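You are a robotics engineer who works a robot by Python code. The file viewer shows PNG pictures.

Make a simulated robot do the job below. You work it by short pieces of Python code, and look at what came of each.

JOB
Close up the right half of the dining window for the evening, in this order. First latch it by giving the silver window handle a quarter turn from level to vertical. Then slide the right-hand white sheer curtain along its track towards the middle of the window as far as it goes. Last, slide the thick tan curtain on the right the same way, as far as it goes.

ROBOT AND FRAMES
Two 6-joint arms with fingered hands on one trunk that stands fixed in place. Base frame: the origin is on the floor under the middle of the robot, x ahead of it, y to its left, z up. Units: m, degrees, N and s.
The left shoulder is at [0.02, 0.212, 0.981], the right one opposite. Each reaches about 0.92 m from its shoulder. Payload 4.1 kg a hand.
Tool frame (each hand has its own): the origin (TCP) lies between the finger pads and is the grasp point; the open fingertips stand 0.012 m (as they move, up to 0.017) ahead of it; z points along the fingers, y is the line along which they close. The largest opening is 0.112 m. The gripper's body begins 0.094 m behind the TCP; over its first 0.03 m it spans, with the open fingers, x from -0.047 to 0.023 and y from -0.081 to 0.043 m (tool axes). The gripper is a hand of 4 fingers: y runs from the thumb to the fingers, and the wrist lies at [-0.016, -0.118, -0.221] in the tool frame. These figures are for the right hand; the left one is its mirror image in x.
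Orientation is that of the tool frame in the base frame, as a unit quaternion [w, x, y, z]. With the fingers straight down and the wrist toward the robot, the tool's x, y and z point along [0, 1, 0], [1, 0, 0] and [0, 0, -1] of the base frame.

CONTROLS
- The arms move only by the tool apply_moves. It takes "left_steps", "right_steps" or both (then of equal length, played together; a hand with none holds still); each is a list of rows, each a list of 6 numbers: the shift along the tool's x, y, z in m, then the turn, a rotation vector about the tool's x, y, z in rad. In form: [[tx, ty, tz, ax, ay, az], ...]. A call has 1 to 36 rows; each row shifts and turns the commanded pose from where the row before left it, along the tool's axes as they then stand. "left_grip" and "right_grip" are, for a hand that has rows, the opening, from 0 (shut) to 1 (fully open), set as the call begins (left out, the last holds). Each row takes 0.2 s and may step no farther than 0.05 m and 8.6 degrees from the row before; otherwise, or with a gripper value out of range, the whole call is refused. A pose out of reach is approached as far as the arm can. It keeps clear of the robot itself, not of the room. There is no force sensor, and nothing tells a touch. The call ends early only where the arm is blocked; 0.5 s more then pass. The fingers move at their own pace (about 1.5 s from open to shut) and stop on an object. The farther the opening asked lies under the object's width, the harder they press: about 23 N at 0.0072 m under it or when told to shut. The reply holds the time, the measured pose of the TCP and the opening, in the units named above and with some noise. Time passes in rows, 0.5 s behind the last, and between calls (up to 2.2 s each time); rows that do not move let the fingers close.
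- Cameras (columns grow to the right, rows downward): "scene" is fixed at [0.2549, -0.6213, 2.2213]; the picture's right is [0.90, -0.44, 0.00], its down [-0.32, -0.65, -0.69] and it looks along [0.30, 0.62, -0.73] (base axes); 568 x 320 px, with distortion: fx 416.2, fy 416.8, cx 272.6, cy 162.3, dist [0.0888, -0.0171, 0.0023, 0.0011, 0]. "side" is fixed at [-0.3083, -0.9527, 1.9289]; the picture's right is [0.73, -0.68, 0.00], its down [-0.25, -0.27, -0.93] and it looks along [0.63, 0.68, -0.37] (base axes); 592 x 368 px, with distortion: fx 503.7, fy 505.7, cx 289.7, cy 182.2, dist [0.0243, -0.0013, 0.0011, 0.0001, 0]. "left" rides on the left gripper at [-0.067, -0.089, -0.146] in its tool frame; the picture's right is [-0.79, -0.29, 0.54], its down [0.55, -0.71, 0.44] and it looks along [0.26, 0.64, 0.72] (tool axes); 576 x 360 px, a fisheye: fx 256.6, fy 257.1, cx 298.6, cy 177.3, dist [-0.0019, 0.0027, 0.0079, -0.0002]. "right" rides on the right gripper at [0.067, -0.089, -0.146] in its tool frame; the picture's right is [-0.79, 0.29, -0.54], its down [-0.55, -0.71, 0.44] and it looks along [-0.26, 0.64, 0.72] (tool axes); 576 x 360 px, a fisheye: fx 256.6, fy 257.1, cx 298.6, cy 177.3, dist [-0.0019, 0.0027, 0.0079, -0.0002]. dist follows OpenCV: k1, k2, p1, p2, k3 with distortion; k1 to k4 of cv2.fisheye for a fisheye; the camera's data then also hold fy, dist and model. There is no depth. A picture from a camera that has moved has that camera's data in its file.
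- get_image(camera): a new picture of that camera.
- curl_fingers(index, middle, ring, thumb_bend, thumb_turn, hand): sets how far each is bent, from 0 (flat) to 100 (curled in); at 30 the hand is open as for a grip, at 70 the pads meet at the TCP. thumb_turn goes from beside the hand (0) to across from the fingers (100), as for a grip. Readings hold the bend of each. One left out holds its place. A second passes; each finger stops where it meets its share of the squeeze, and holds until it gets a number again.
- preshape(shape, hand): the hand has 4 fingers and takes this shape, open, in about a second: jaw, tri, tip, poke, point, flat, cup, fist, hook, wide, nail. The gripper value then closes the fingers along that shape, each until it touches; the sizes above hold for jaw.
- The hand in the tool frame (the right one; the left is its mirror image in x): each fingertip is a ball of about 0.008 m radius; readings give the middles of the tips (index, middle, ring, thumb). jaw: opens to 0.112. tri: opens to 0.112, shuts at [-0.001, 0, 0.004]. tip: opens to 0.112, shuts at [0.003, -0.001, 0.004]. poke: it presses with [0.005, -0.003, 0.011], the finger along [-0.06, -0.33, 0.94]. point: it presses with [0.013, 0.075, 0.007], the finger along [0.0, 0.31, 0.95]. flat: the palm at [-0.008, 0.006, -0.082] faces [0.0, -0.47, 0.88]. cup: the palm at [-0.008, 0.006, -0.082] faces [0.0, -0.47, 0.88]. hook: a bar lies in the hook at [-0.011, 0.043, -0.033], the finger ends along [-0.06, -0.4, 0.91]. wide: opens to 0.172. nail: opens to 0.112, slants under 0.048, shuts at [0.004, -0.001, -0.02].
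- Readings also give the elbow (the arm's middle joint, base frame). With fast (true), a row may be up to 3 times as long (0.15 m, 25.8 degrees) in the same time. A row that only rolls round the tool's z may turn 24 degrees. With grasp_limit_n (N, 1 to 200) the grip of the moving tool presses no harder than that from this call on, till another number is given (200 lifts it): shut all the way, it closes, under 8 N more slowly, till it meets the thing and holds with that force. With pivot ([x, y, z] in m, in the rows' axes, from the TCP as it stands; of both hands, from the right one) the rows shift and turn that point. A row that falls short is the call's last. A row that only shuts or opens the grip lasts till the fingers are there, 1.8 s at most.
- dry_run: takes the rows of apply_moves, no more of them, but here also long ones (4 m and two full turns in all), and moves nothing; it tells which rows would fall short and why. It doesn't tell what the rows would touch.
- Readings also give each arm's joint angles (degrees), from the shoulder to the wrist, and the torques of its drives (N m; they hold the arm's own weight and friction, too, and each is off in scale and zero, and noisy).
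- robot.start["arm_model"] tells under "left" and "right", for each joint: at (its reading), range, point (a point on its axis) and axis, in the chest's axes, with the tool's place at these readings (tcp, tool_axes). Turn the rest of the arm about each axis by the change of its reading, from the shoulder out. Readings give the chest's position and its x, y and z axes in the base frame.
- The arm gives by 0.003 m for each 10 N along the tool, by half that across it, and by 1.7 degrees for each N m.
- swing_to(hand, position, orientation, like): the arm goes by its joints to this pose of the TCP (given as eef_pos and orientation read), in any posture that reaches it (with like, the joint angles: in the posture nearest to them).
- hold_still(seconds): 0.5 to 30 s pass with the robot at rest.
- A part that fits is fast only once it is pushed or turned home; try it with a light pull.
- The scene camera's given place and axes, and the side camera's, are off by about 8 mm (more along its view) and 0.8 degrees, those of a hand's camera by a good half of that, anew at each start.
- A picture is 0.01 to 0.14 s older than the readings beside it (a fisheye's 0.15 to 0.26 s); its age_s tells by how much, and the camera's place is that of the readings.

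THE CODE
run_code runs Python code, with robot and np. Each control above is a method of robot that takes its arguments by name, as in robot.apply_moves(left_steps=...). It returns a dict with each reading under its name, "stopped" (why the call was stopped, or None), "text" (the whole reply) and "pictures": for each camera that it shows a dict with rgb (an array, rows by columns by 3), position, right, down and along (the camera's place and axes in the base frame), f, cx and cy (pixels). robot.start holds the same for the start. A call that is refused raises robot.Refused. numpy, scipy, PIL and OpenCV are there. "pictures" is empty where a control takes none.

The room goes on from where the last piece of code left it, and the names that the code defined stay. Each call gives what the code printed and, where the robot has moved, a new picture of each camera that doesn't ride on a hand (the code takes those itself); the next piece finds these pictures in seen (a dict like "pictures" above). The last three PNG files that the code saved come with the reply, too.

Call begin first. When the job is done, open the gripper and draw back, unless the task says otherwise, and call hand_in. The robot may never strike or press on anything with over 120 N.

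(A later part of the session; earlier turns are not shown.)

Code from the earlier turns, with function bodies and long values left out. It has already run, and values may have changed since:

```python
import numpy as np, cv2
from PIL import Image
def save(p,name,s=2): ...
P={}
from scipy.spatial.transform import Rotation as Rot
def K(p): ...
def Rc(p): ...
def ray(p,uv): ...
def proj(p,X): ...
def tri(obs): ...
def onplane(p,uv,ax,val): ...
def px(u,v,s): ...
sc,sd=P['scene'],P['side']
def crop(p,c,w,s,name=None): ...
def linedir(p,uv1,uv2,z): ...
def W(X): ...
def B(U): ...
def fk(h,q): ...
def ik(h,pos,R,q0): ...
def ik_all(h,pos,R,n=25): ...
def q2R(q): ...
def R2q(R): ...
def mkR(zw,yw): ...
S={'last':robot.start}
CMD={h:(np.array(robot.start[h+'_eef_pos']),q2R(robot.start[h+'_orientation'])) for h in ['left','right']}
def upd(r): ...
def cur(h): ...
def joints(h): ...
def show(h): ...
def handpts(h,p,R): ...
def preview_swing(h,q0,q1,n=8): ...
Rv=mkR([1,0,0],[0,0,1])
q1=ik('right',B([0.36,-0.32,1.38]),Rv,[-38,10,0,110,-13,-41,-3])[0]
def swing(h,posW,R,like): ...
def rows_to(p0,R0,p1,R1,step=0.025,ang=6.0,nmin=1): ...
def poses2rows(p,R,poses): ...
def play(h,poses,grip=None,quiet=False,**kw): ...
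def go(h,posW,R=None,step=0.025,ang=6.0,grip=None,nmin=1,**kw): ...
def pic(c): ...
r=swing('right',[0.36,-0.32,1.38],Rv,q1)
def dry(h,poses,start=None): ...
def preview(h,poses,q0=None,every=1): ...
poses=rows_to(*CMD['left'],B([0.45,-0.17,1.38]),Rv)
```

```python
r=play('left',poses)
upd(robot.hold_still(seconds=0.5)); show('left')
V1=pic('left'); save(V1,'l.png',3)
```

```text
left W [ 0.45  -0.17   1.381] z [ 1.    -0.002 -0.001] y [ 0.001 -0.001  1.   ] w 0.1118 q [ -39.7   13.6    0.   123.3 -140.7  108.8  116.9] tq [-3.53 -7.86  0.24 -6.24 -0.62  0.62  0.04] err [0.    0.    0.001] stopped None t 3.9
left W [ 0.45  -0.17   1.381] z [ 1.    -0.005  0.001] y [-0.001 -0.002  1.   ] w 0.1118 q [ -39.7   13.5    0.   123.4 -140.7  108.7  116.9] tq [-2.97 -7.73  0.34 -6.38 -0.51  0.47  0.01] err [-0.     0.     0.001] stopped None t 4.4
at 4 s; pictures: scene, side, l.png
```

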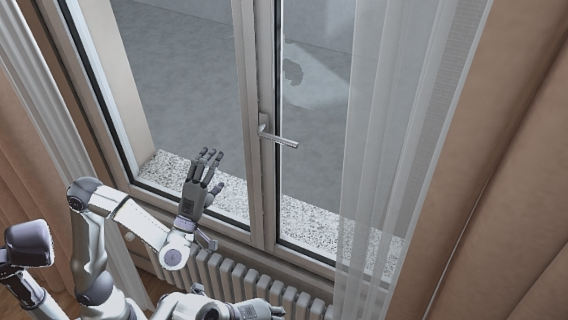

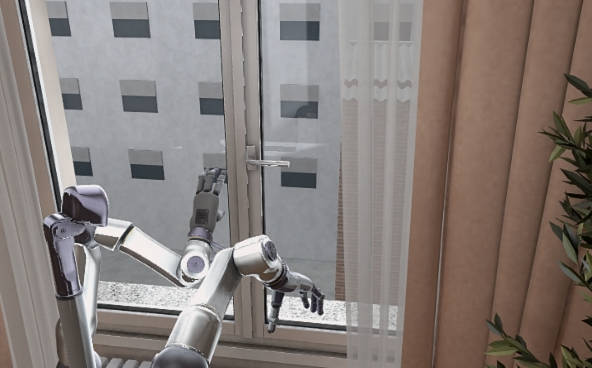

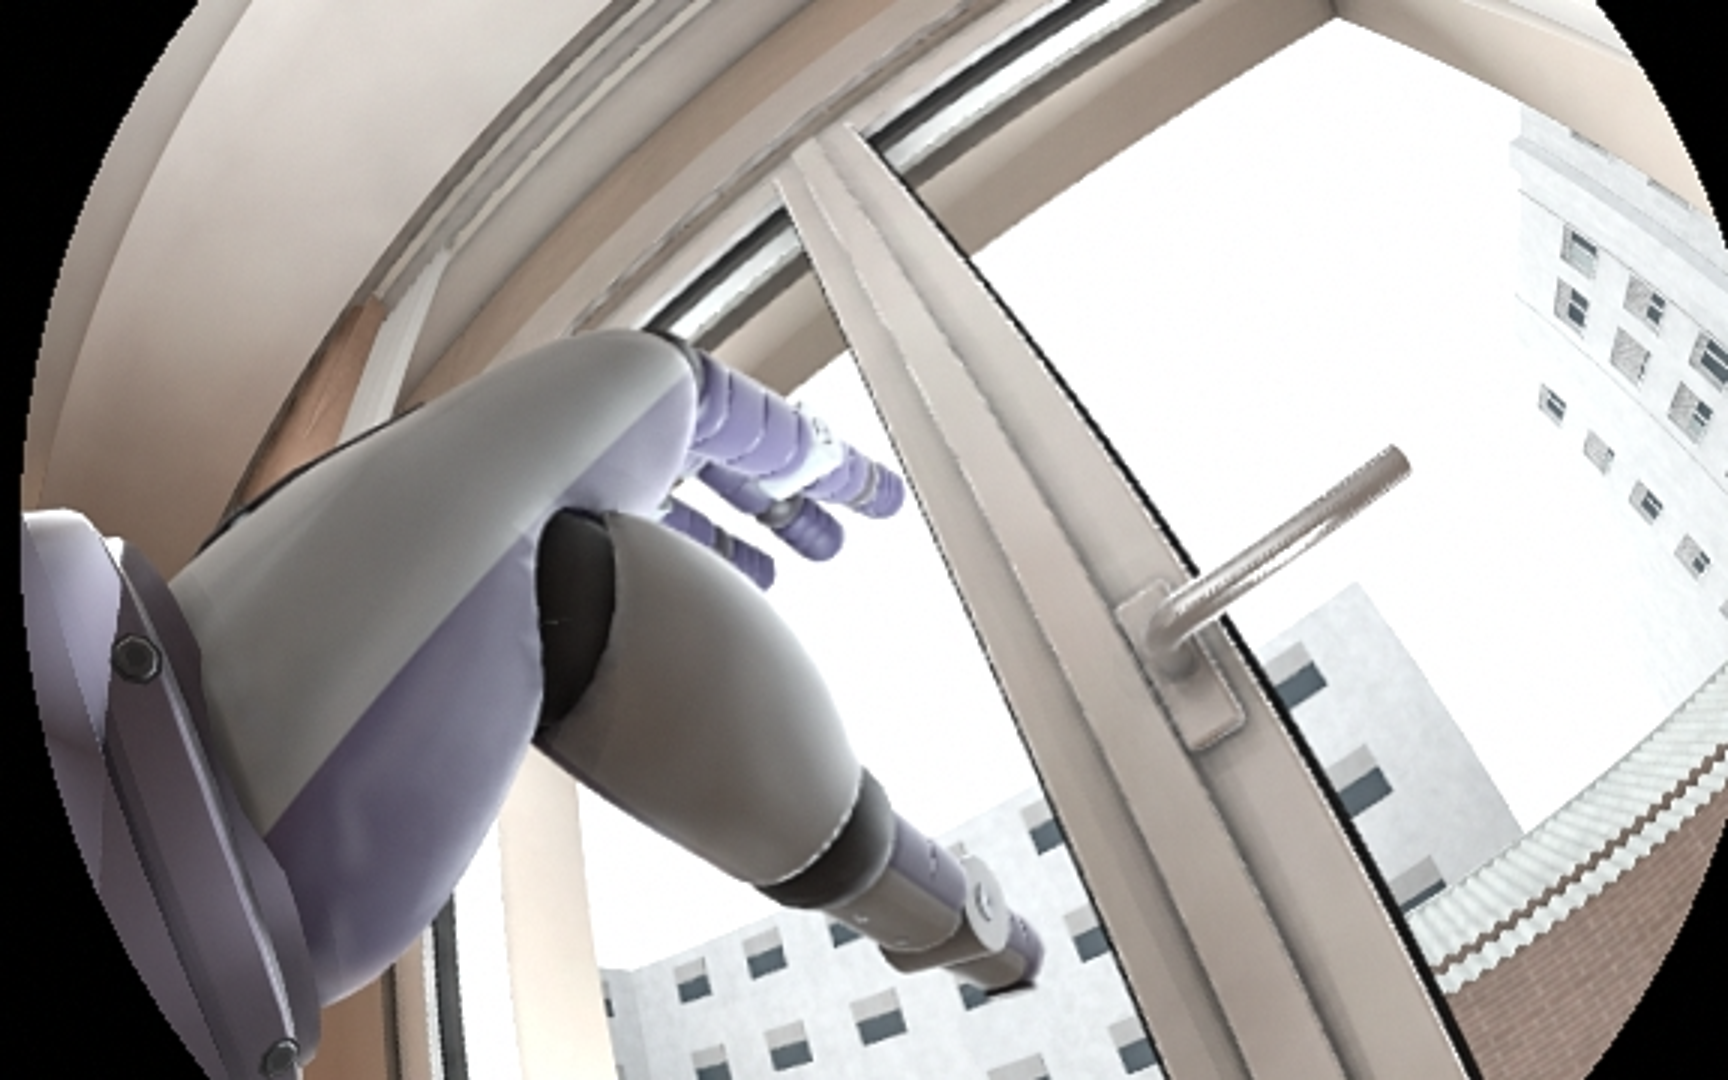

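```python
print('pot',W(onplane(P['left'],px(1115,275,2),2,0.0)))
ps=rows_to(*CMD['right'],B([0.09,-0.47,1.16]),CMD['right'][1])
preview('right',ps,every=3); print(dry('right',ps))
play('right',ps)
go('left',[0.50,-0.20,1.46]); upd(robot.hold_still(seconds=0.5)); V2=pic('left'); save(V2,'l2.png',3)
go('left',[0.50,-0.30,1.416]); upd(robot.hold_still(seconds=0.5)); V3=pic('left'); save(V3,'l3.png',3)
```

```text
pot [-0.052 -1.083  0.   ]
0 tcp [ 0.16  -0.423  1.179] q [-34.  -8.   0. 107. -39.  63.  40.] e 0.000 elb [-0.215 -0.276  1.328] wr [ 0.057 -0.362  1.401] umax 0.22 v -0.50 -0.32
3 tcp [ 0.107 -0.458  1.165] q [-25. -14.   0. 110. -35.  59.  29.] e 0.000 elb [-0.248 -0.262  1.321] wr [ 0.005 -0.397  1.386] umax 0.17 v -0.53 -0.35
4 tcp [ 0.09 -0.47  1.16] q [-21. -15.   0. 110. -34.  58.  25.] e 0.000 elb [-0.256 -0.256  1.319] wr [-0.012 -0.409  1.382] umax 0.15 v -0.55 -0.36
every row is in reach
right fingertips at the last pose, as now bent (base frame): [[0.427, -0.3, 1.155], [0.428, -0.323, 1.155], [0.428, -0.346, 1.159], [0.3, -0.312, 1.157]]
right W [ 0.089 -0.47   1.159] z [ 0.  0. -1.] y [ 0.781 -0.624  0.   ] w 0.1114 q [-20.2 -15.6   0.  110.3 -33.1  57.9  24.4] tq [-0.96 -1.27  0.4  -6.64 -1.15 -0.85 -0.01] err [-0.001  0.    -0.001] stopped None t 5.8
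left W [ 0.499 -0.201  1.462] z [ 1.    -0.004 -0.003] y [ 0.003 -0.002  1.   ] w 0.1118 q [ -36.7   17.     0.   100.8 -144.2   92.   107. ] tq [-3.11 -9.37  0.31 -6.42 -0.56  0.39  0.04] err [-0.001 -0.001  0.002] stopped None t 7.1
left W [ 0.5   -0.301  1.417] z [ 1.    -0.004 -0.001] y [ 0.001 -0.001  1.   ] w 0.1118 q [ -37.7   33.1    0.    88.  -143.7   95.3  108.3] tq [ -4.5  -13.59   0.28  -6.52  -0.61   0.28   0.07] err [-0.    -0.002  0.001] stopped None t 9.0
at 9 s; pictures: scene, side, l2.png, l3.png
```

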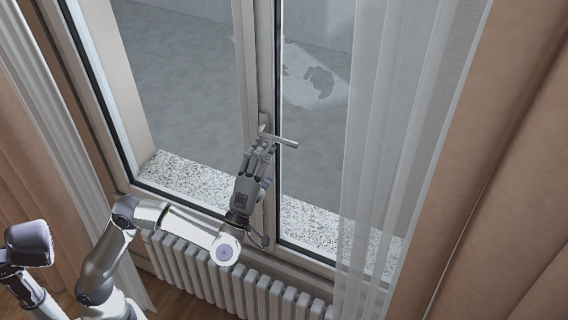

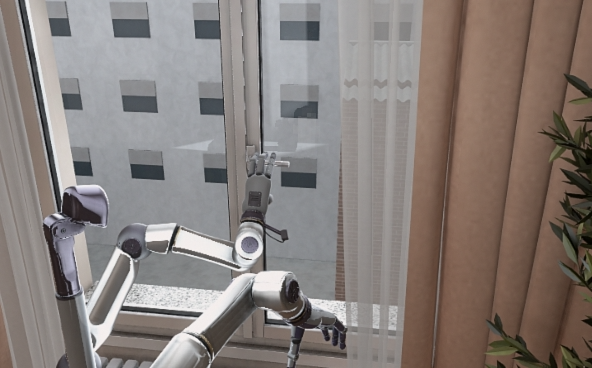

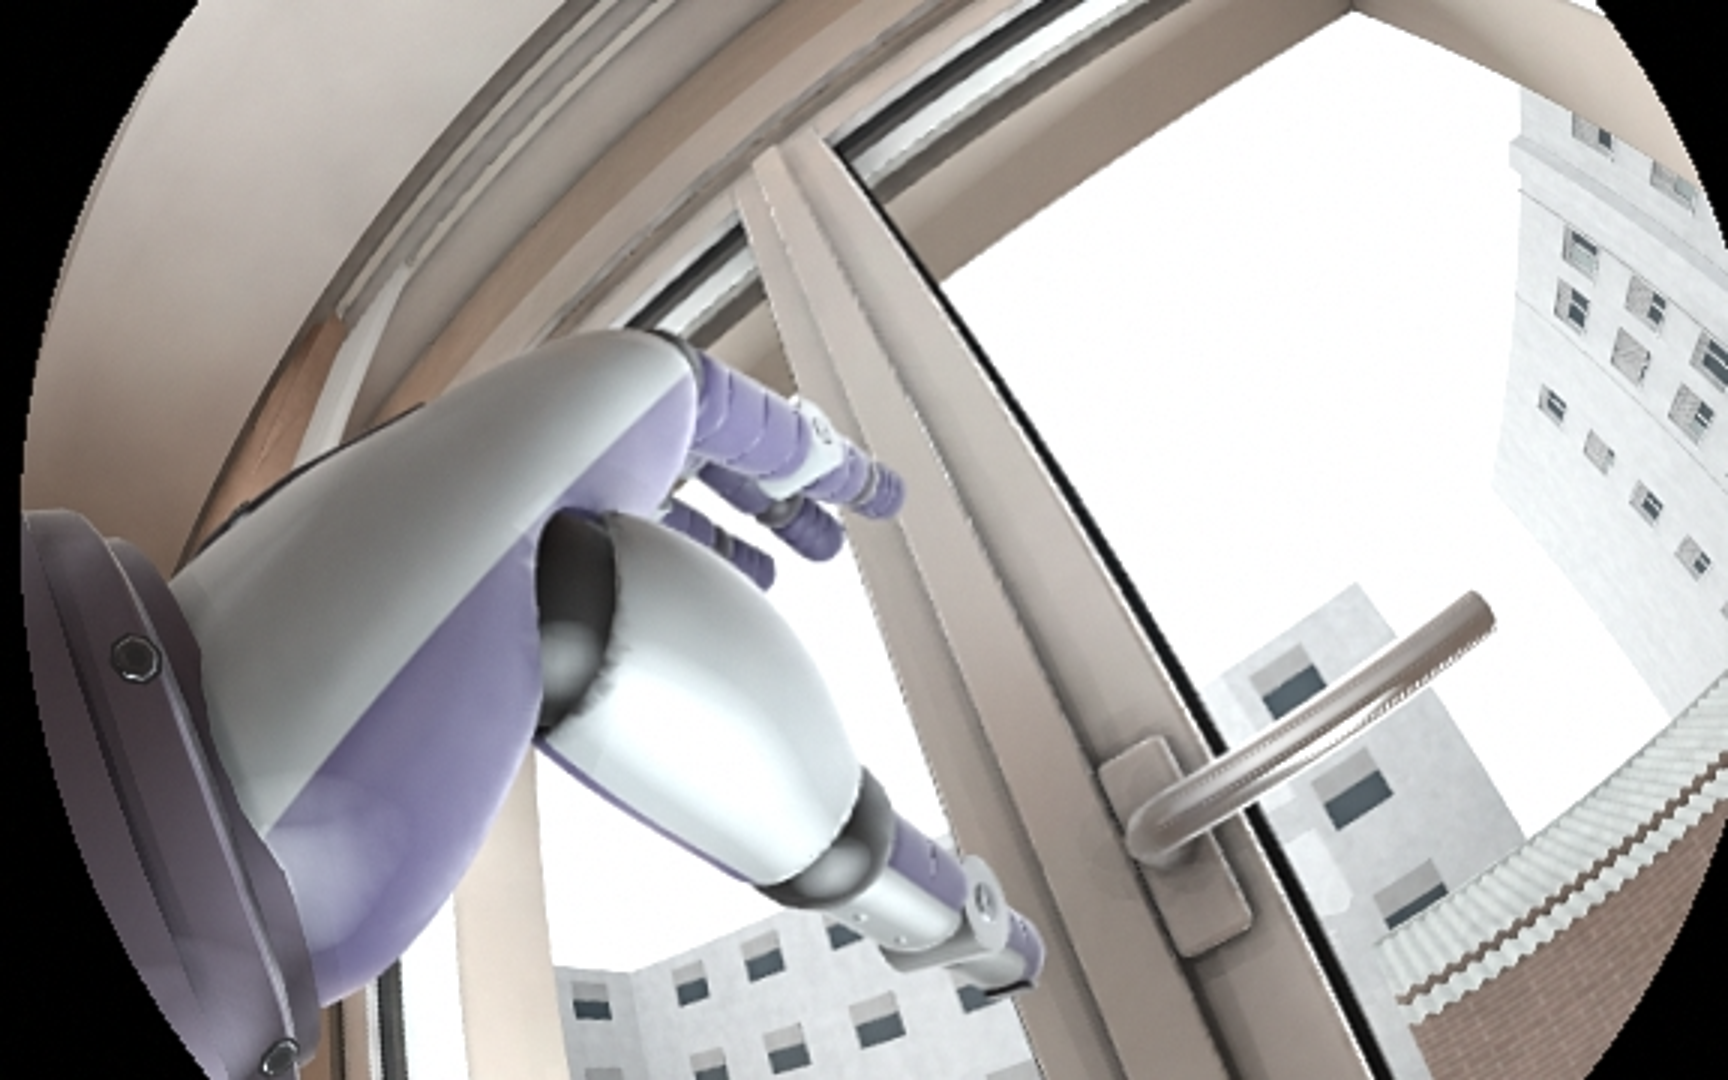

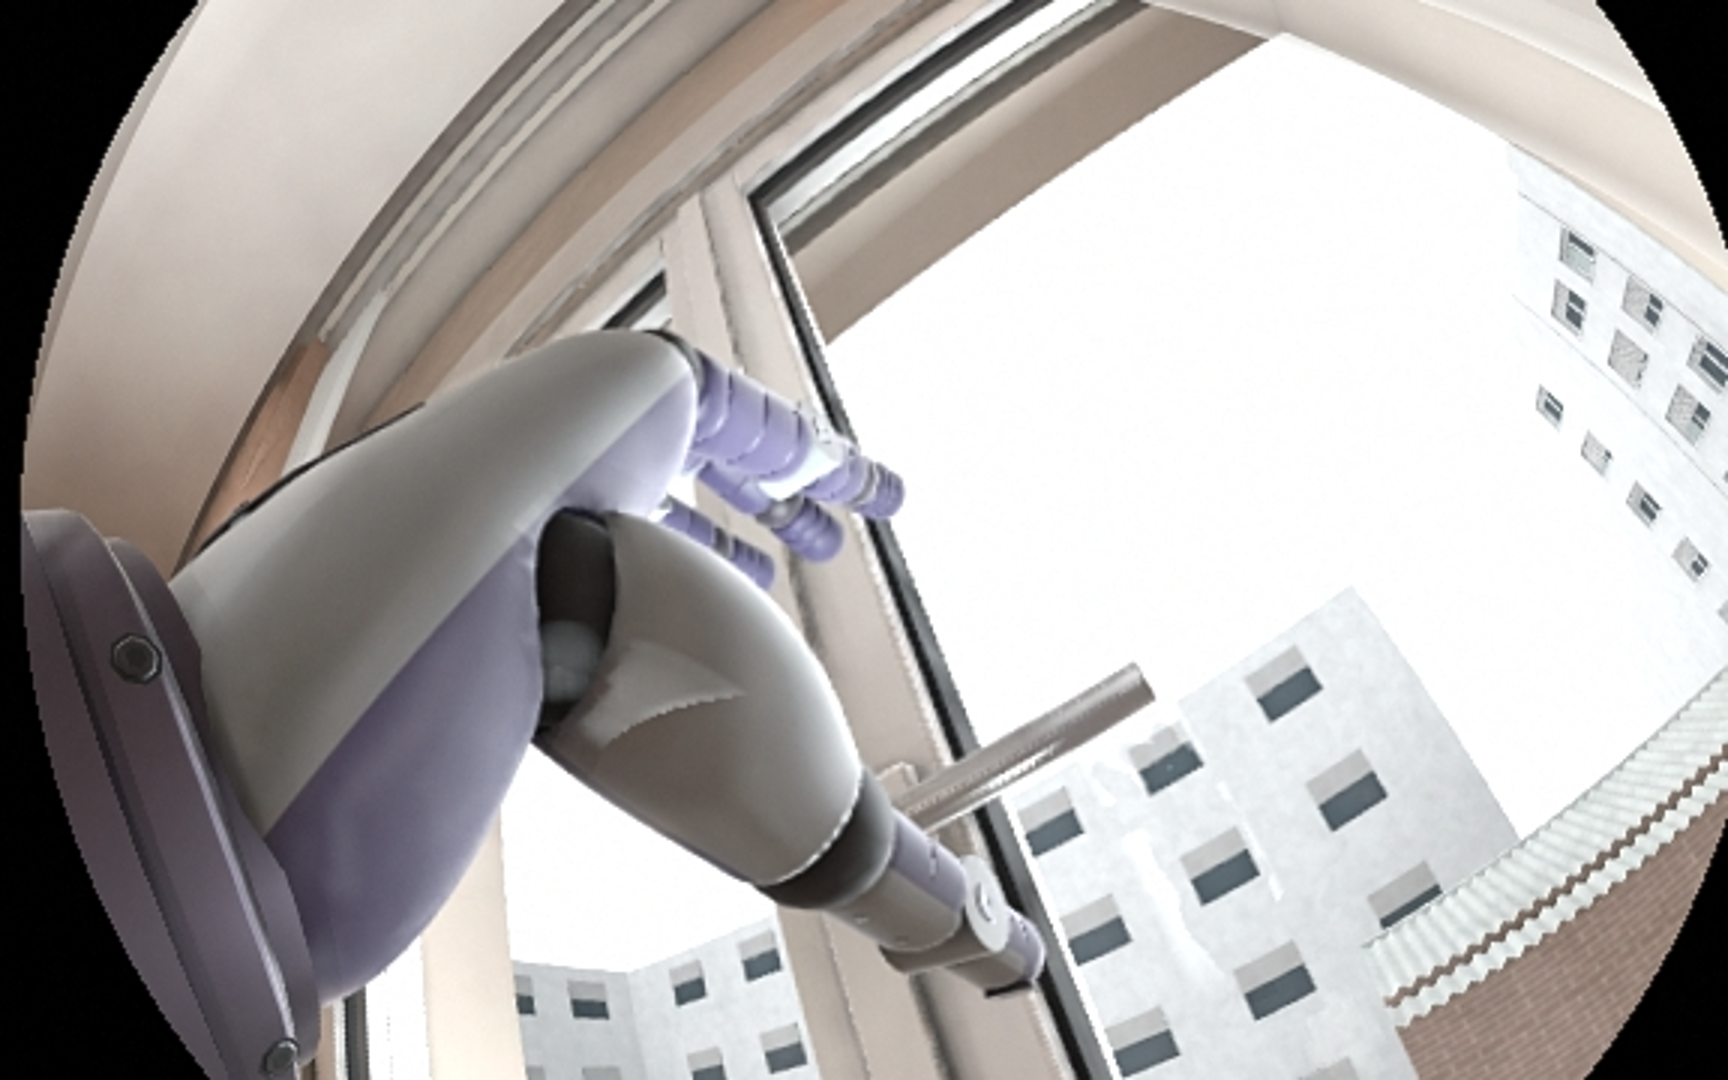

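```python
def T(name,obs,s=3):
    X,e=tri([(p,px(*uv,s)) for p,uv in obs]); print(name,W(X),e); return W(X)
T('tip',[(V1,(1402,457)),(V2,(1484,607)),(V3,(1145,680))])
T('bend',[(V1,(1166,627)),(V2,(1152,838))])
T('plate TL',[(V1,(1116,606)),(V2,(1099,768))])
T('plate TR',[(V1,(1163,578)),(V2,(1163,733)),(V3,(910,762))])
T('plate BL',[(V1,(1195,748)),(V2,(1187,958))])
T('plate BR',[(V1,(1245,718)),(V2,(1253,922))])
T('glass top corner',[(V1,(862,138)),(V2,(832,147)),(V3,(748,197))])
T('left sheer top',[(V1,(445,250)),(V2,(408,265)),(V3,(385,293))])
T('left tan top',[(V1,(378,300)),(V2,(342,320)),(V3,(325,345))])
for nm,uv in [('index',(883,493)),('middle',(820,535)),('ring',(755,570)),('thumb',(1020,955))]:
    i=['index','middle','ring','thumb'].index(nm); p,R=cur('left')
    print(nm,uv,(proj(V3,p+R@np.array(S['last']['left_fingertips'][i]))+.5)*3)
```

```text
tip [ 0.578 -0.344  1.421] [0.0014, 0.0014, 0.0008]
bend [ 0.575 -0.227  1.417] [0.0017, 0.0017]
plate TL [ 0.619 -0.212  1.46 ] [0.0007, 0.0007]
plate TR [ 0.624 -0.237  1.461] [0.0004, 0.0005, 0.0008]
plate BL [ 0.622 -0.211  1.384] [0.001, 0.001]
plate BR [ 0.627 -0.236  1.385] [0.0009, 0.0009]
glass top corner [ 0.641 -0.25   2.076] [0.0031, 0.0006, 0.003]
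left sheer top [0.489 0.432 2.653] [0.0021, 0.0023, 0.0023]
left tan top [0.447 0.598 2.642] [0.0055, 0.0025, 0.0044]
index (883, 493) [885.296 486.229]
middle (820, 535) [818.634 527.961]
ring (755, 570) [755.27  566.483]
thumb (1020, 955) [1003.584  943.029]
at 9 s; pictures: none, as the robot has not moved
```

```python
PIV=np.array([0.581,-0.224,1.420]); RAD=0.088
def hpose(a,du=0,rad=None):
    a=np.radians(a); rad=rad or RAD
    return B(PIV+np.array([du,0,0])+rad*np.array([0,-np.cos(a),-np.sin(a)])), mkR([1,0,0],[0,-np.sin(a),np.cos(a)])
ps=rows_to(*CMD['left'],*hpose(0))+[hpose(a) for a in range(5,96,5)]
preview('left',ps,every=3); print(dry('left',ps))
go('left',[0.53,-0.312,1.42],grip=0.6,step=0.01)
go('left',W(hpose(0)[0]),step=0.01)
upd(robot.hold_still(seconds=0.5)); V4=pic('left'); save(V4,'l.png',3)
print(S['last']['left_fingertips'])
```

```text
0 tcp [ 0.52  -0.303  1.417] q [ -35.   34.    0.   85. -145.   93.  109.] e 0.000 elb [0.28  0.007 1.299] wr [ 0.299 -0.286  1.299] umax 0.53 v -0.37 -0.25
3 tcp [ 0.581 -0.312  1.42 ] q [ -30.   38.    0.   75. -147.   85.  109.] e 0.000 elb [ 0.306 -0.007  1.28 ] wr [ 0.36  -0.295  1.302] umax 0.59 v -0.38 -0.26
6 tcp [ 0.581 -0.309  1.397] q [ -28.   32.    0.   86. -151.   80.  102.] e 0.000 elb [0.307 0.026 1.295] wr [ 0.36  -0.263  1.287] umax 0.59 v -0.35 -0.27
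9 tcp [ 0.581 -0.3    1.376] q [ -26.   27.    0.   94. -154.   72.   93.] e 0.000 elb [0.305 0.06  1.307] wr [ 0.36  -0.227  1.282] umax 0.59 v -0.35 -0.27
12 tcp [ 0.581 -0.286  1.358] q [ -24.   21.    0.  100. -155.   63.   83.] e 0.000 elb [0.3   0.094 1.318] wr [ 0.36  -0.191  1.286] umax 0.59 v -0.34 -0.24
15 tcp [ 0.581 -0.268  1.344] q [ -23.   16.    0.  104. -154.   53.   70.] e 0.000 elb [0.291 0.127 1.326] wr [ 0.36  -0.157  1.299] umax 0.59 v -0.33 -0.21
18 tcp [ 0.581 -0.247  1.335] q [ -23.   11.    0.  106. -147.   43.   53.] e 0.000 elb [0.279 0.154 1.331] wr [ 0.36  -0.128  1.32 ] umax 0.59 v -0.32 -0.18
21 tcp [ 0.581 -0.224  1.332] q [ -24.    8.    0.  107. -132.   35.   27.] e 0.000 elb [0.267 0.175 1.335] wr [ 0.36  -0.106  1.349] umax 0.59 v -0.29 -0.14
22 tcp [ 0.581 -0.216  1.332] q [ -25.    7.    0.  107. -124.   34.   17.] e 0.000 elb [0.264 0.179 1.336] wr [ 0.36  -0.1    1.359] umax 0.59 v -0.29 -0.12
every row is in reach
left fingertips at the last pose, as now bent (base frame): [[0.631, 0.148, 1.315], [0.633, 0.145, 1.337], [0.631, 0.141, 1.36], [0.551, 0.244, 1.338]]
left W [ 0.529 -0.315  1.421] z [ 1.    -0.003 -0.001] y [ 0.001 -0.003  1.   ] w 0.0643 q [ -34.9   35.8    0.    81.4 -145.2   90.6  107.9] tq [ -5.2  -13.9    0.24  -6.96  -0.45   0.3   -0.03] err [-0.001 -0.003  0.001] stopped None t 10.8
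left W [ 0.58  -0.314  1.42 ] z [ 1.    -0.004 -0.001] y [ 0.001 -0.001  1.   ] w 0.067 q [ -29.8   37.8    0.    75.  -147.4   84.4  109.4] tq [ -5.86 -15.41   0.25  -6.64  -0.57   0.42   0.07] err [-0.001 -0.002 -0.   ] stopped None t 12.3
[[-0.0099, 0.0413, 0.0052], [0.0111, 0.0421, 0.0047], [0.0319, 0.0418, -0.0009], [-0.0002, -0.0421, 0.0032]]
at 13 s; pictures: scene, side, l.png
```

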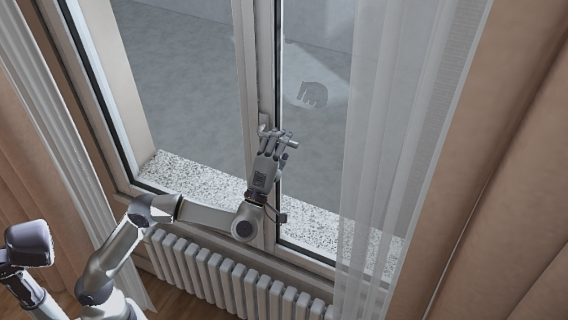

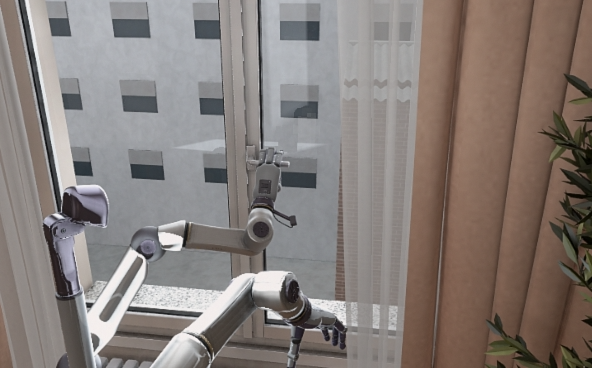

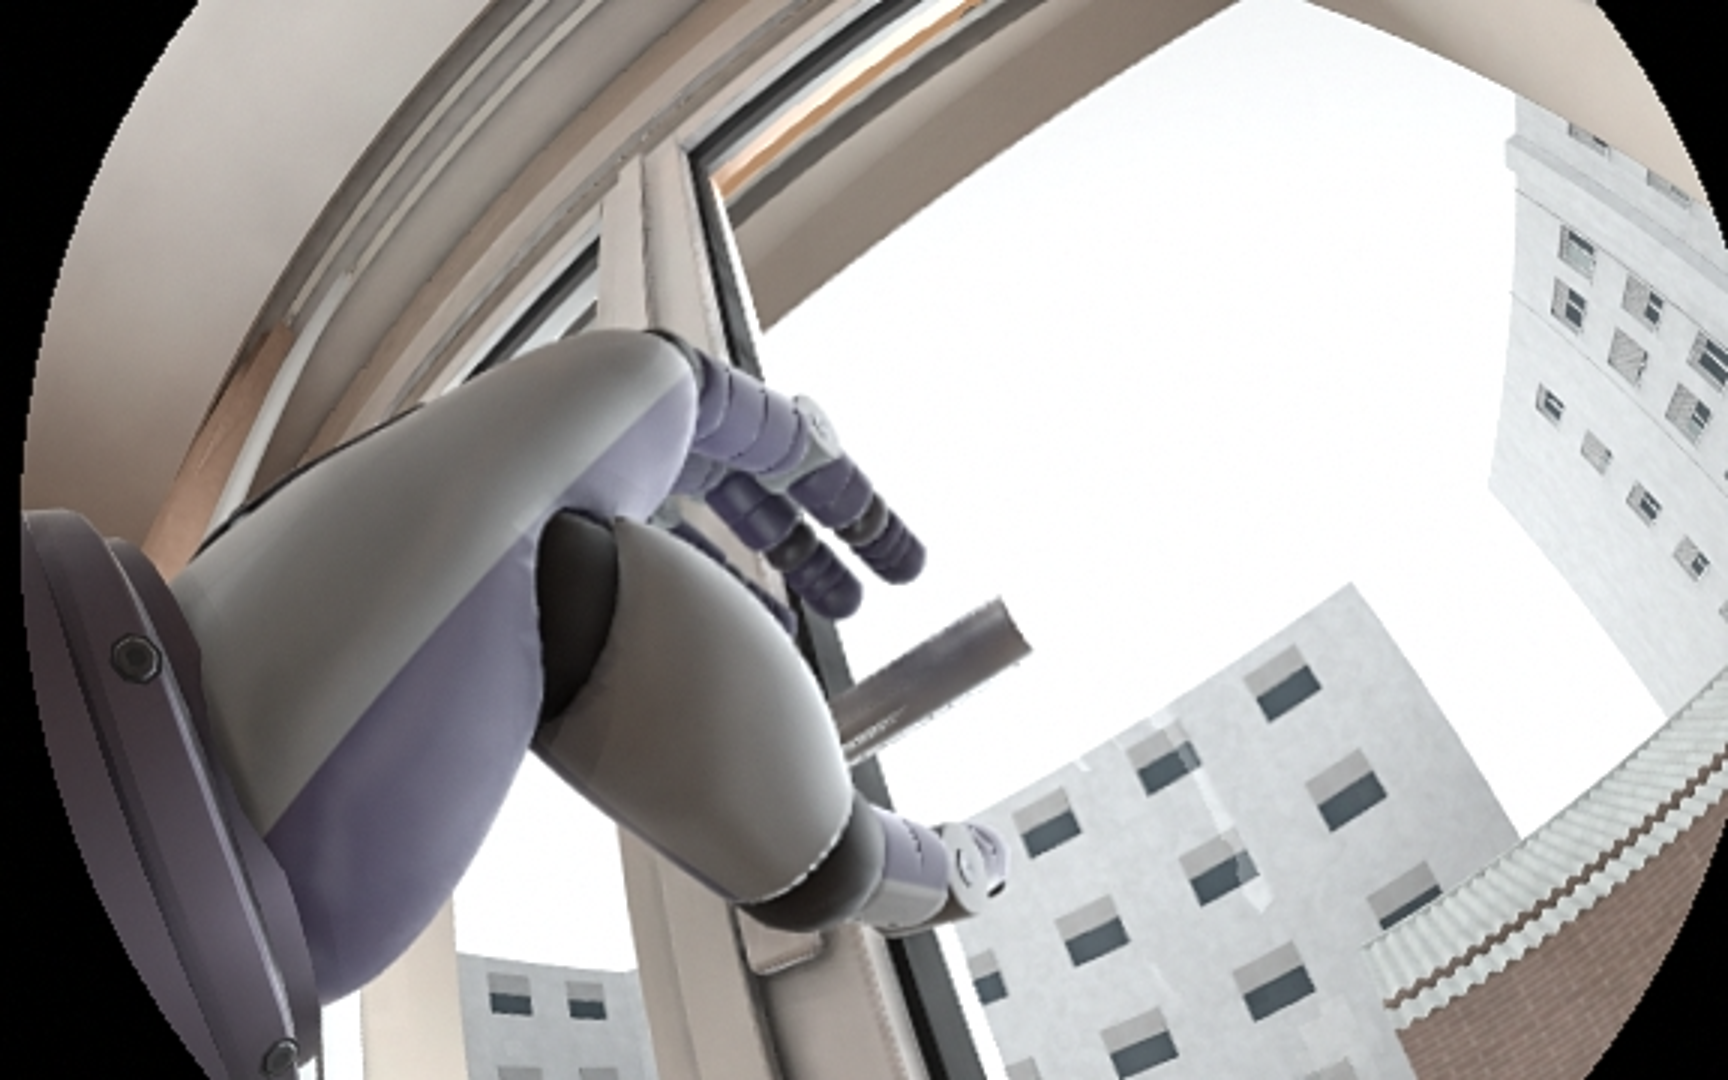

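```python
T('tip',[(V1,(1402,457)),(V2,(1484,607)),(V3,(1145,680)),(V4,(1016,623))])
T('tip',[(V2,(1484,607)),(V3,(1145,680)),(V4,(1016,623))])
r=play('left',[CMD['left']]*6,grip=0.0)
print(r['left_fingertips'],r['left_bend'])
V5=pic('left'); save(V5,'l.png',3)
```

```text
tip [ 0.582 -0.345  1.421] [0.0014, 0.0012, 0.0018, 0.0012]
tip [ 0.584 -0.345  1.422] [0.001, 0.0016, 0.001]
left W [ 0.581 -0.313  1.421] z [ 1.    -0.004  0.   ] y [-0.    -0.003  1.   ] w 0.0151 q [ -29.7   37.7    0.    75.2 -147.5   84.4  109.4] tq [ -5.78 -15.94   0.27  -7.52  -0.64   0.58   0.07] err [-0.    -0.001  0.001] stopped None t 16.6
[[-0.0078, 0.0177, 0.0038], [0.0108, 0.0185, 0.0031], [0.03, 0.0186, 0.0002], [-0.0002, -0.0084, 0.003]] [63.0, 62.0, 64.0, 67.0, 100.0]
at 17 s; pictures: scene, side, l.png
```

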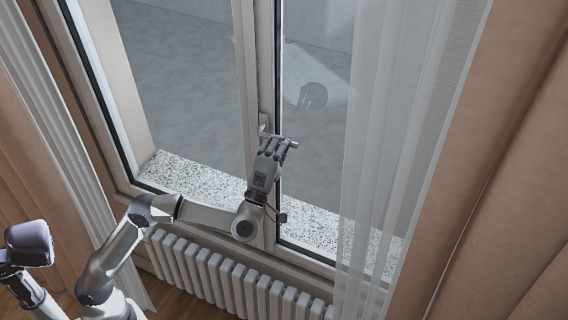

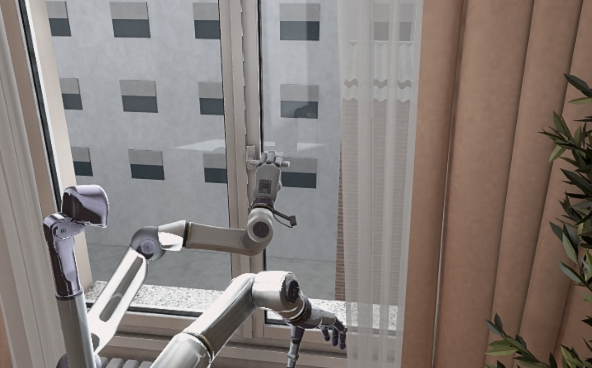

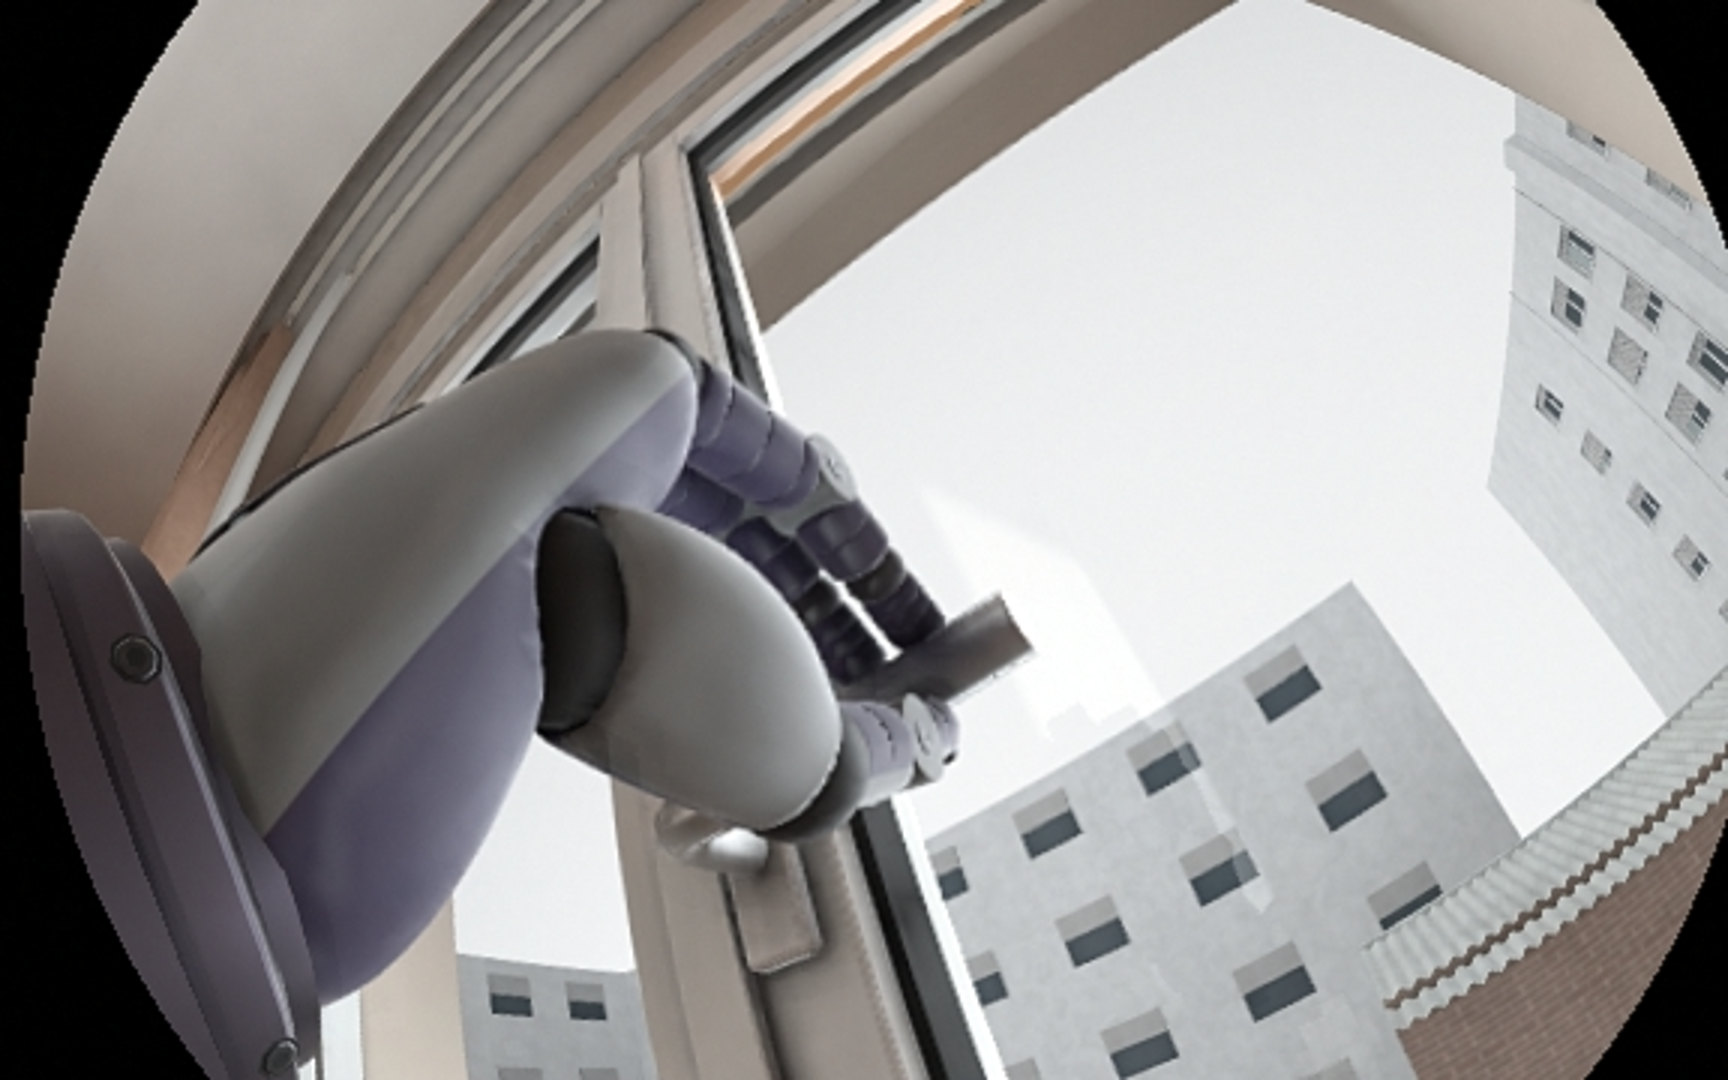

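```python
play('left',[CMD['left']]*3,grip=0.35)
PIV=np.array([0.591,-0.224,1.424])
go('left',W(hpose(0)[0]),step=0.005)
r=play('left',[CMD['left']]*5,grip=0.0)
print(r['left_fingertips'],r['left_bend'])
for a0 in [0,6]:
    r=play('left',[hpose(a0+a) for a in (2,4,6)])
    print(r['left_fingertips'],r['left_bend'])
V6=pic('left'); save(V6,'l.png',3)
```

```text
left W [ 0.58  -0.313  1.421] z [ 1.    -0.004 -0.001] y [ 0.001 -0.001  1.   ] w 0.0396 q [ -29.8   37.7    0.    75.1 -147.4   84.4  109.4] tq [ -5.54 -15.     0.28  -6.85  -0.47   0.4    0.02] err [-0.001 -0.001  0.001] stopped None t 18.4
left W [ 0.591 -0.312  1.425] z [ 1.    -0.002 -0.001] y [ 0.001 -0.001  1.   ] w 0.0396 q [ -28.9   38.3    0.    72.7 -147.7   82.4  109.1] tq [ -5.55 -15.65   0.29  -6.61  -0.54   0.35   0.06] err [ 0.    -0.     0.001] stopped None t 19.5
left W [ 0.592 -0.312  1.423] z [ 1.    -0.004 -0.001] y [ 0.001 -0.001  1.   ] w 0.0086 q [ -28.8   38.4    0.    72.8 -147.7   82.5  109.3] tq [ -7.42 -17.     0.26  -8.5   -1.56   0.7    0.11] err [ 0.001 -0.001 -0.001] stopped None t 22.0
[[-0.0077, 0.0068, 0.002], [0.0111, 0.0052, 0.0009], [0.0287, 0.009, -0.0013], [-0.0009, -0.0048, 0.0001]] [71.0, 72.0, 70.0, 68.0, 100.0]
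left W [ 0.59  -0.312  1.418] z [1.    0.003 0.004] y [-0.003 -0.097  0.995] w 0.0056 q [ -28.3   36.5    0.    76.5 -149.3   80.9  106.3] tq [ -5.05 -13.97   0.32  -5.21   0.17   0.68  -0.17] err [-0.001 -0.001  0.003] stopped None t 23.1
[[-0.0074, 0.0088, 0.004], [0.0105, 0.0045, 0.0021], [0.0288, 0.0084, -0.0007], [-0.0012, -0.0028, 0.0006]] [70.0, 72.0, 70.0, 69.0, 100.0]
left W [ 0.592 -0.311  1.406] z [1.    0.003 0.002] y [-0.001 -0.208  0.978] w 0.0051 q [ -27.3   34.1    0.    81.2 -150.9   78.9  103.4] tq [ -5.91 -14.96   0.33  -6.43  -0.36   0.78  -0.11] err [ 0.001 -0.001  0.   ] stopped None t 24.3
[[-0.0072, 0.0083, 0.0028], [0.0105, 0.0045, 0.0021], [0.0288, 0.0084, -0.0007], [0.0001, -0.0026, -0.0002]] [71.0, 72.0, 70.0, 69.0, 100.0]
at 24 s; pictures: scene, side, l.png
```

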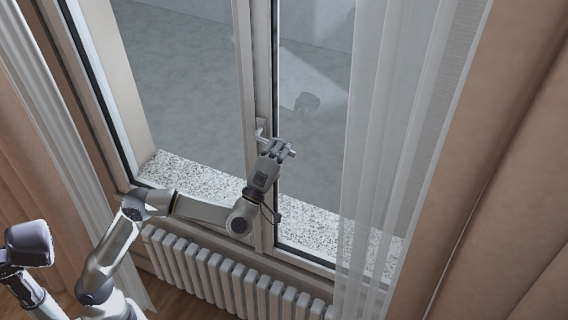

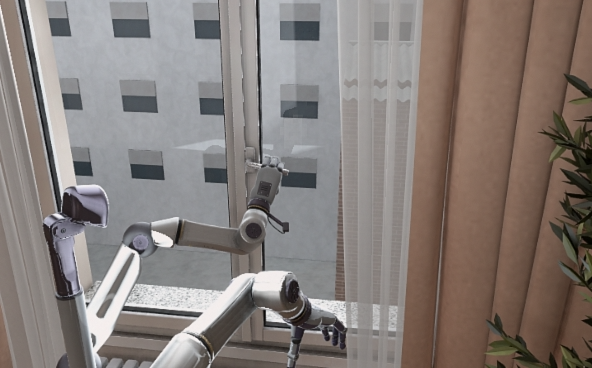

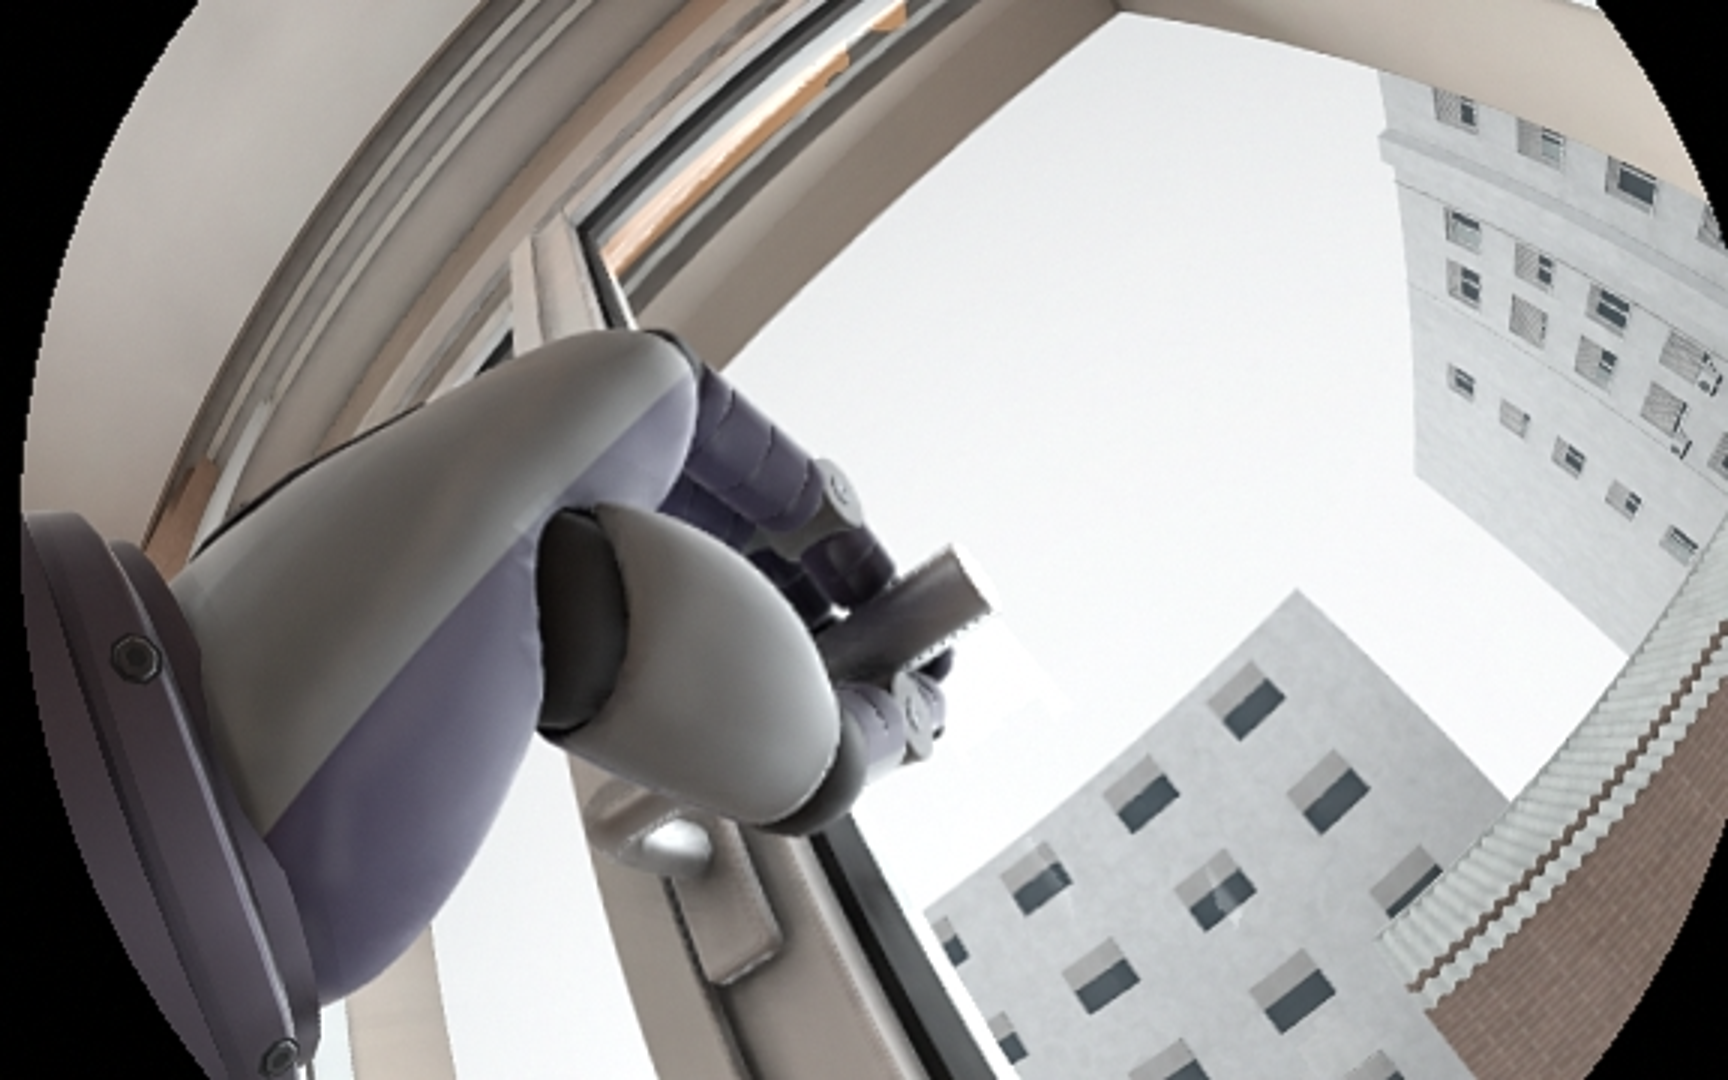

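```python
sc2,sd2=seen['scene'],seen['side']
Image.fromarray(np.vstack([np.hstack([crop(sc,(277,132),36,8),crop(sc2,(277,132),36,8)]),np.hstack([crop(sc,(265,240),36,8),crop(sc2,(265,240),36,8)])])).save('c.png')
Image.fromarray(np.vstack([np.hstack([crop(sd,(258,162),36,8),crop(sd2,(258,162),36,8)]),np.hstack([crop(sd,(250,40),36,8),crop(sd2,(250,40),36,8)])])).save('c2.png')
for nm,p,uvs in [('V5',V5,[(757,972),(822,945)]),('V6',V6,[(718,985),(782,945)]),('V2',V2,[(1187,958),(1253,922)])]:
    print(nm,[W(onplane(p,px(*uv,3),2,1.385)) for uv in uvs])
for du in [0,-0.01,-0.02,-0.03]:
    print(du,(proj(V6,B([0.625+du,-0.211,1.385]))+.5)*3,(proj(V5,B([0.625+du,-0.211,1.385]))+.5)*3,proj(sc,B([0.625+du,-0.224,1.46])))
```

```text
V5 [array([ 0.629, -0.211,  1.385]), array([ 0.627, -0.24 ,  1.385])]
V6 [array([ 0.616, -0.205,  1.385]), array([ 0.619, -0.231,  1.385])]
V2 [array([ 0.644, -0.206,  1.385]), array([ 0.629, -0.235,  1.385])]
0 [752.773 977.251] [749.991 971.939] [260.082 111.989]
-0.01 [729.439 976.595] [728.117 971.11 ] [258.515 114.06 ]
-0.02 [704.661 975.619] [704.969 969.991] [256.933 116.152]
-0.03 [678.352 974.269] [680.474 968.535] [255.333 118.266]
at 24 s; pictures: c.png, c2.png
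```

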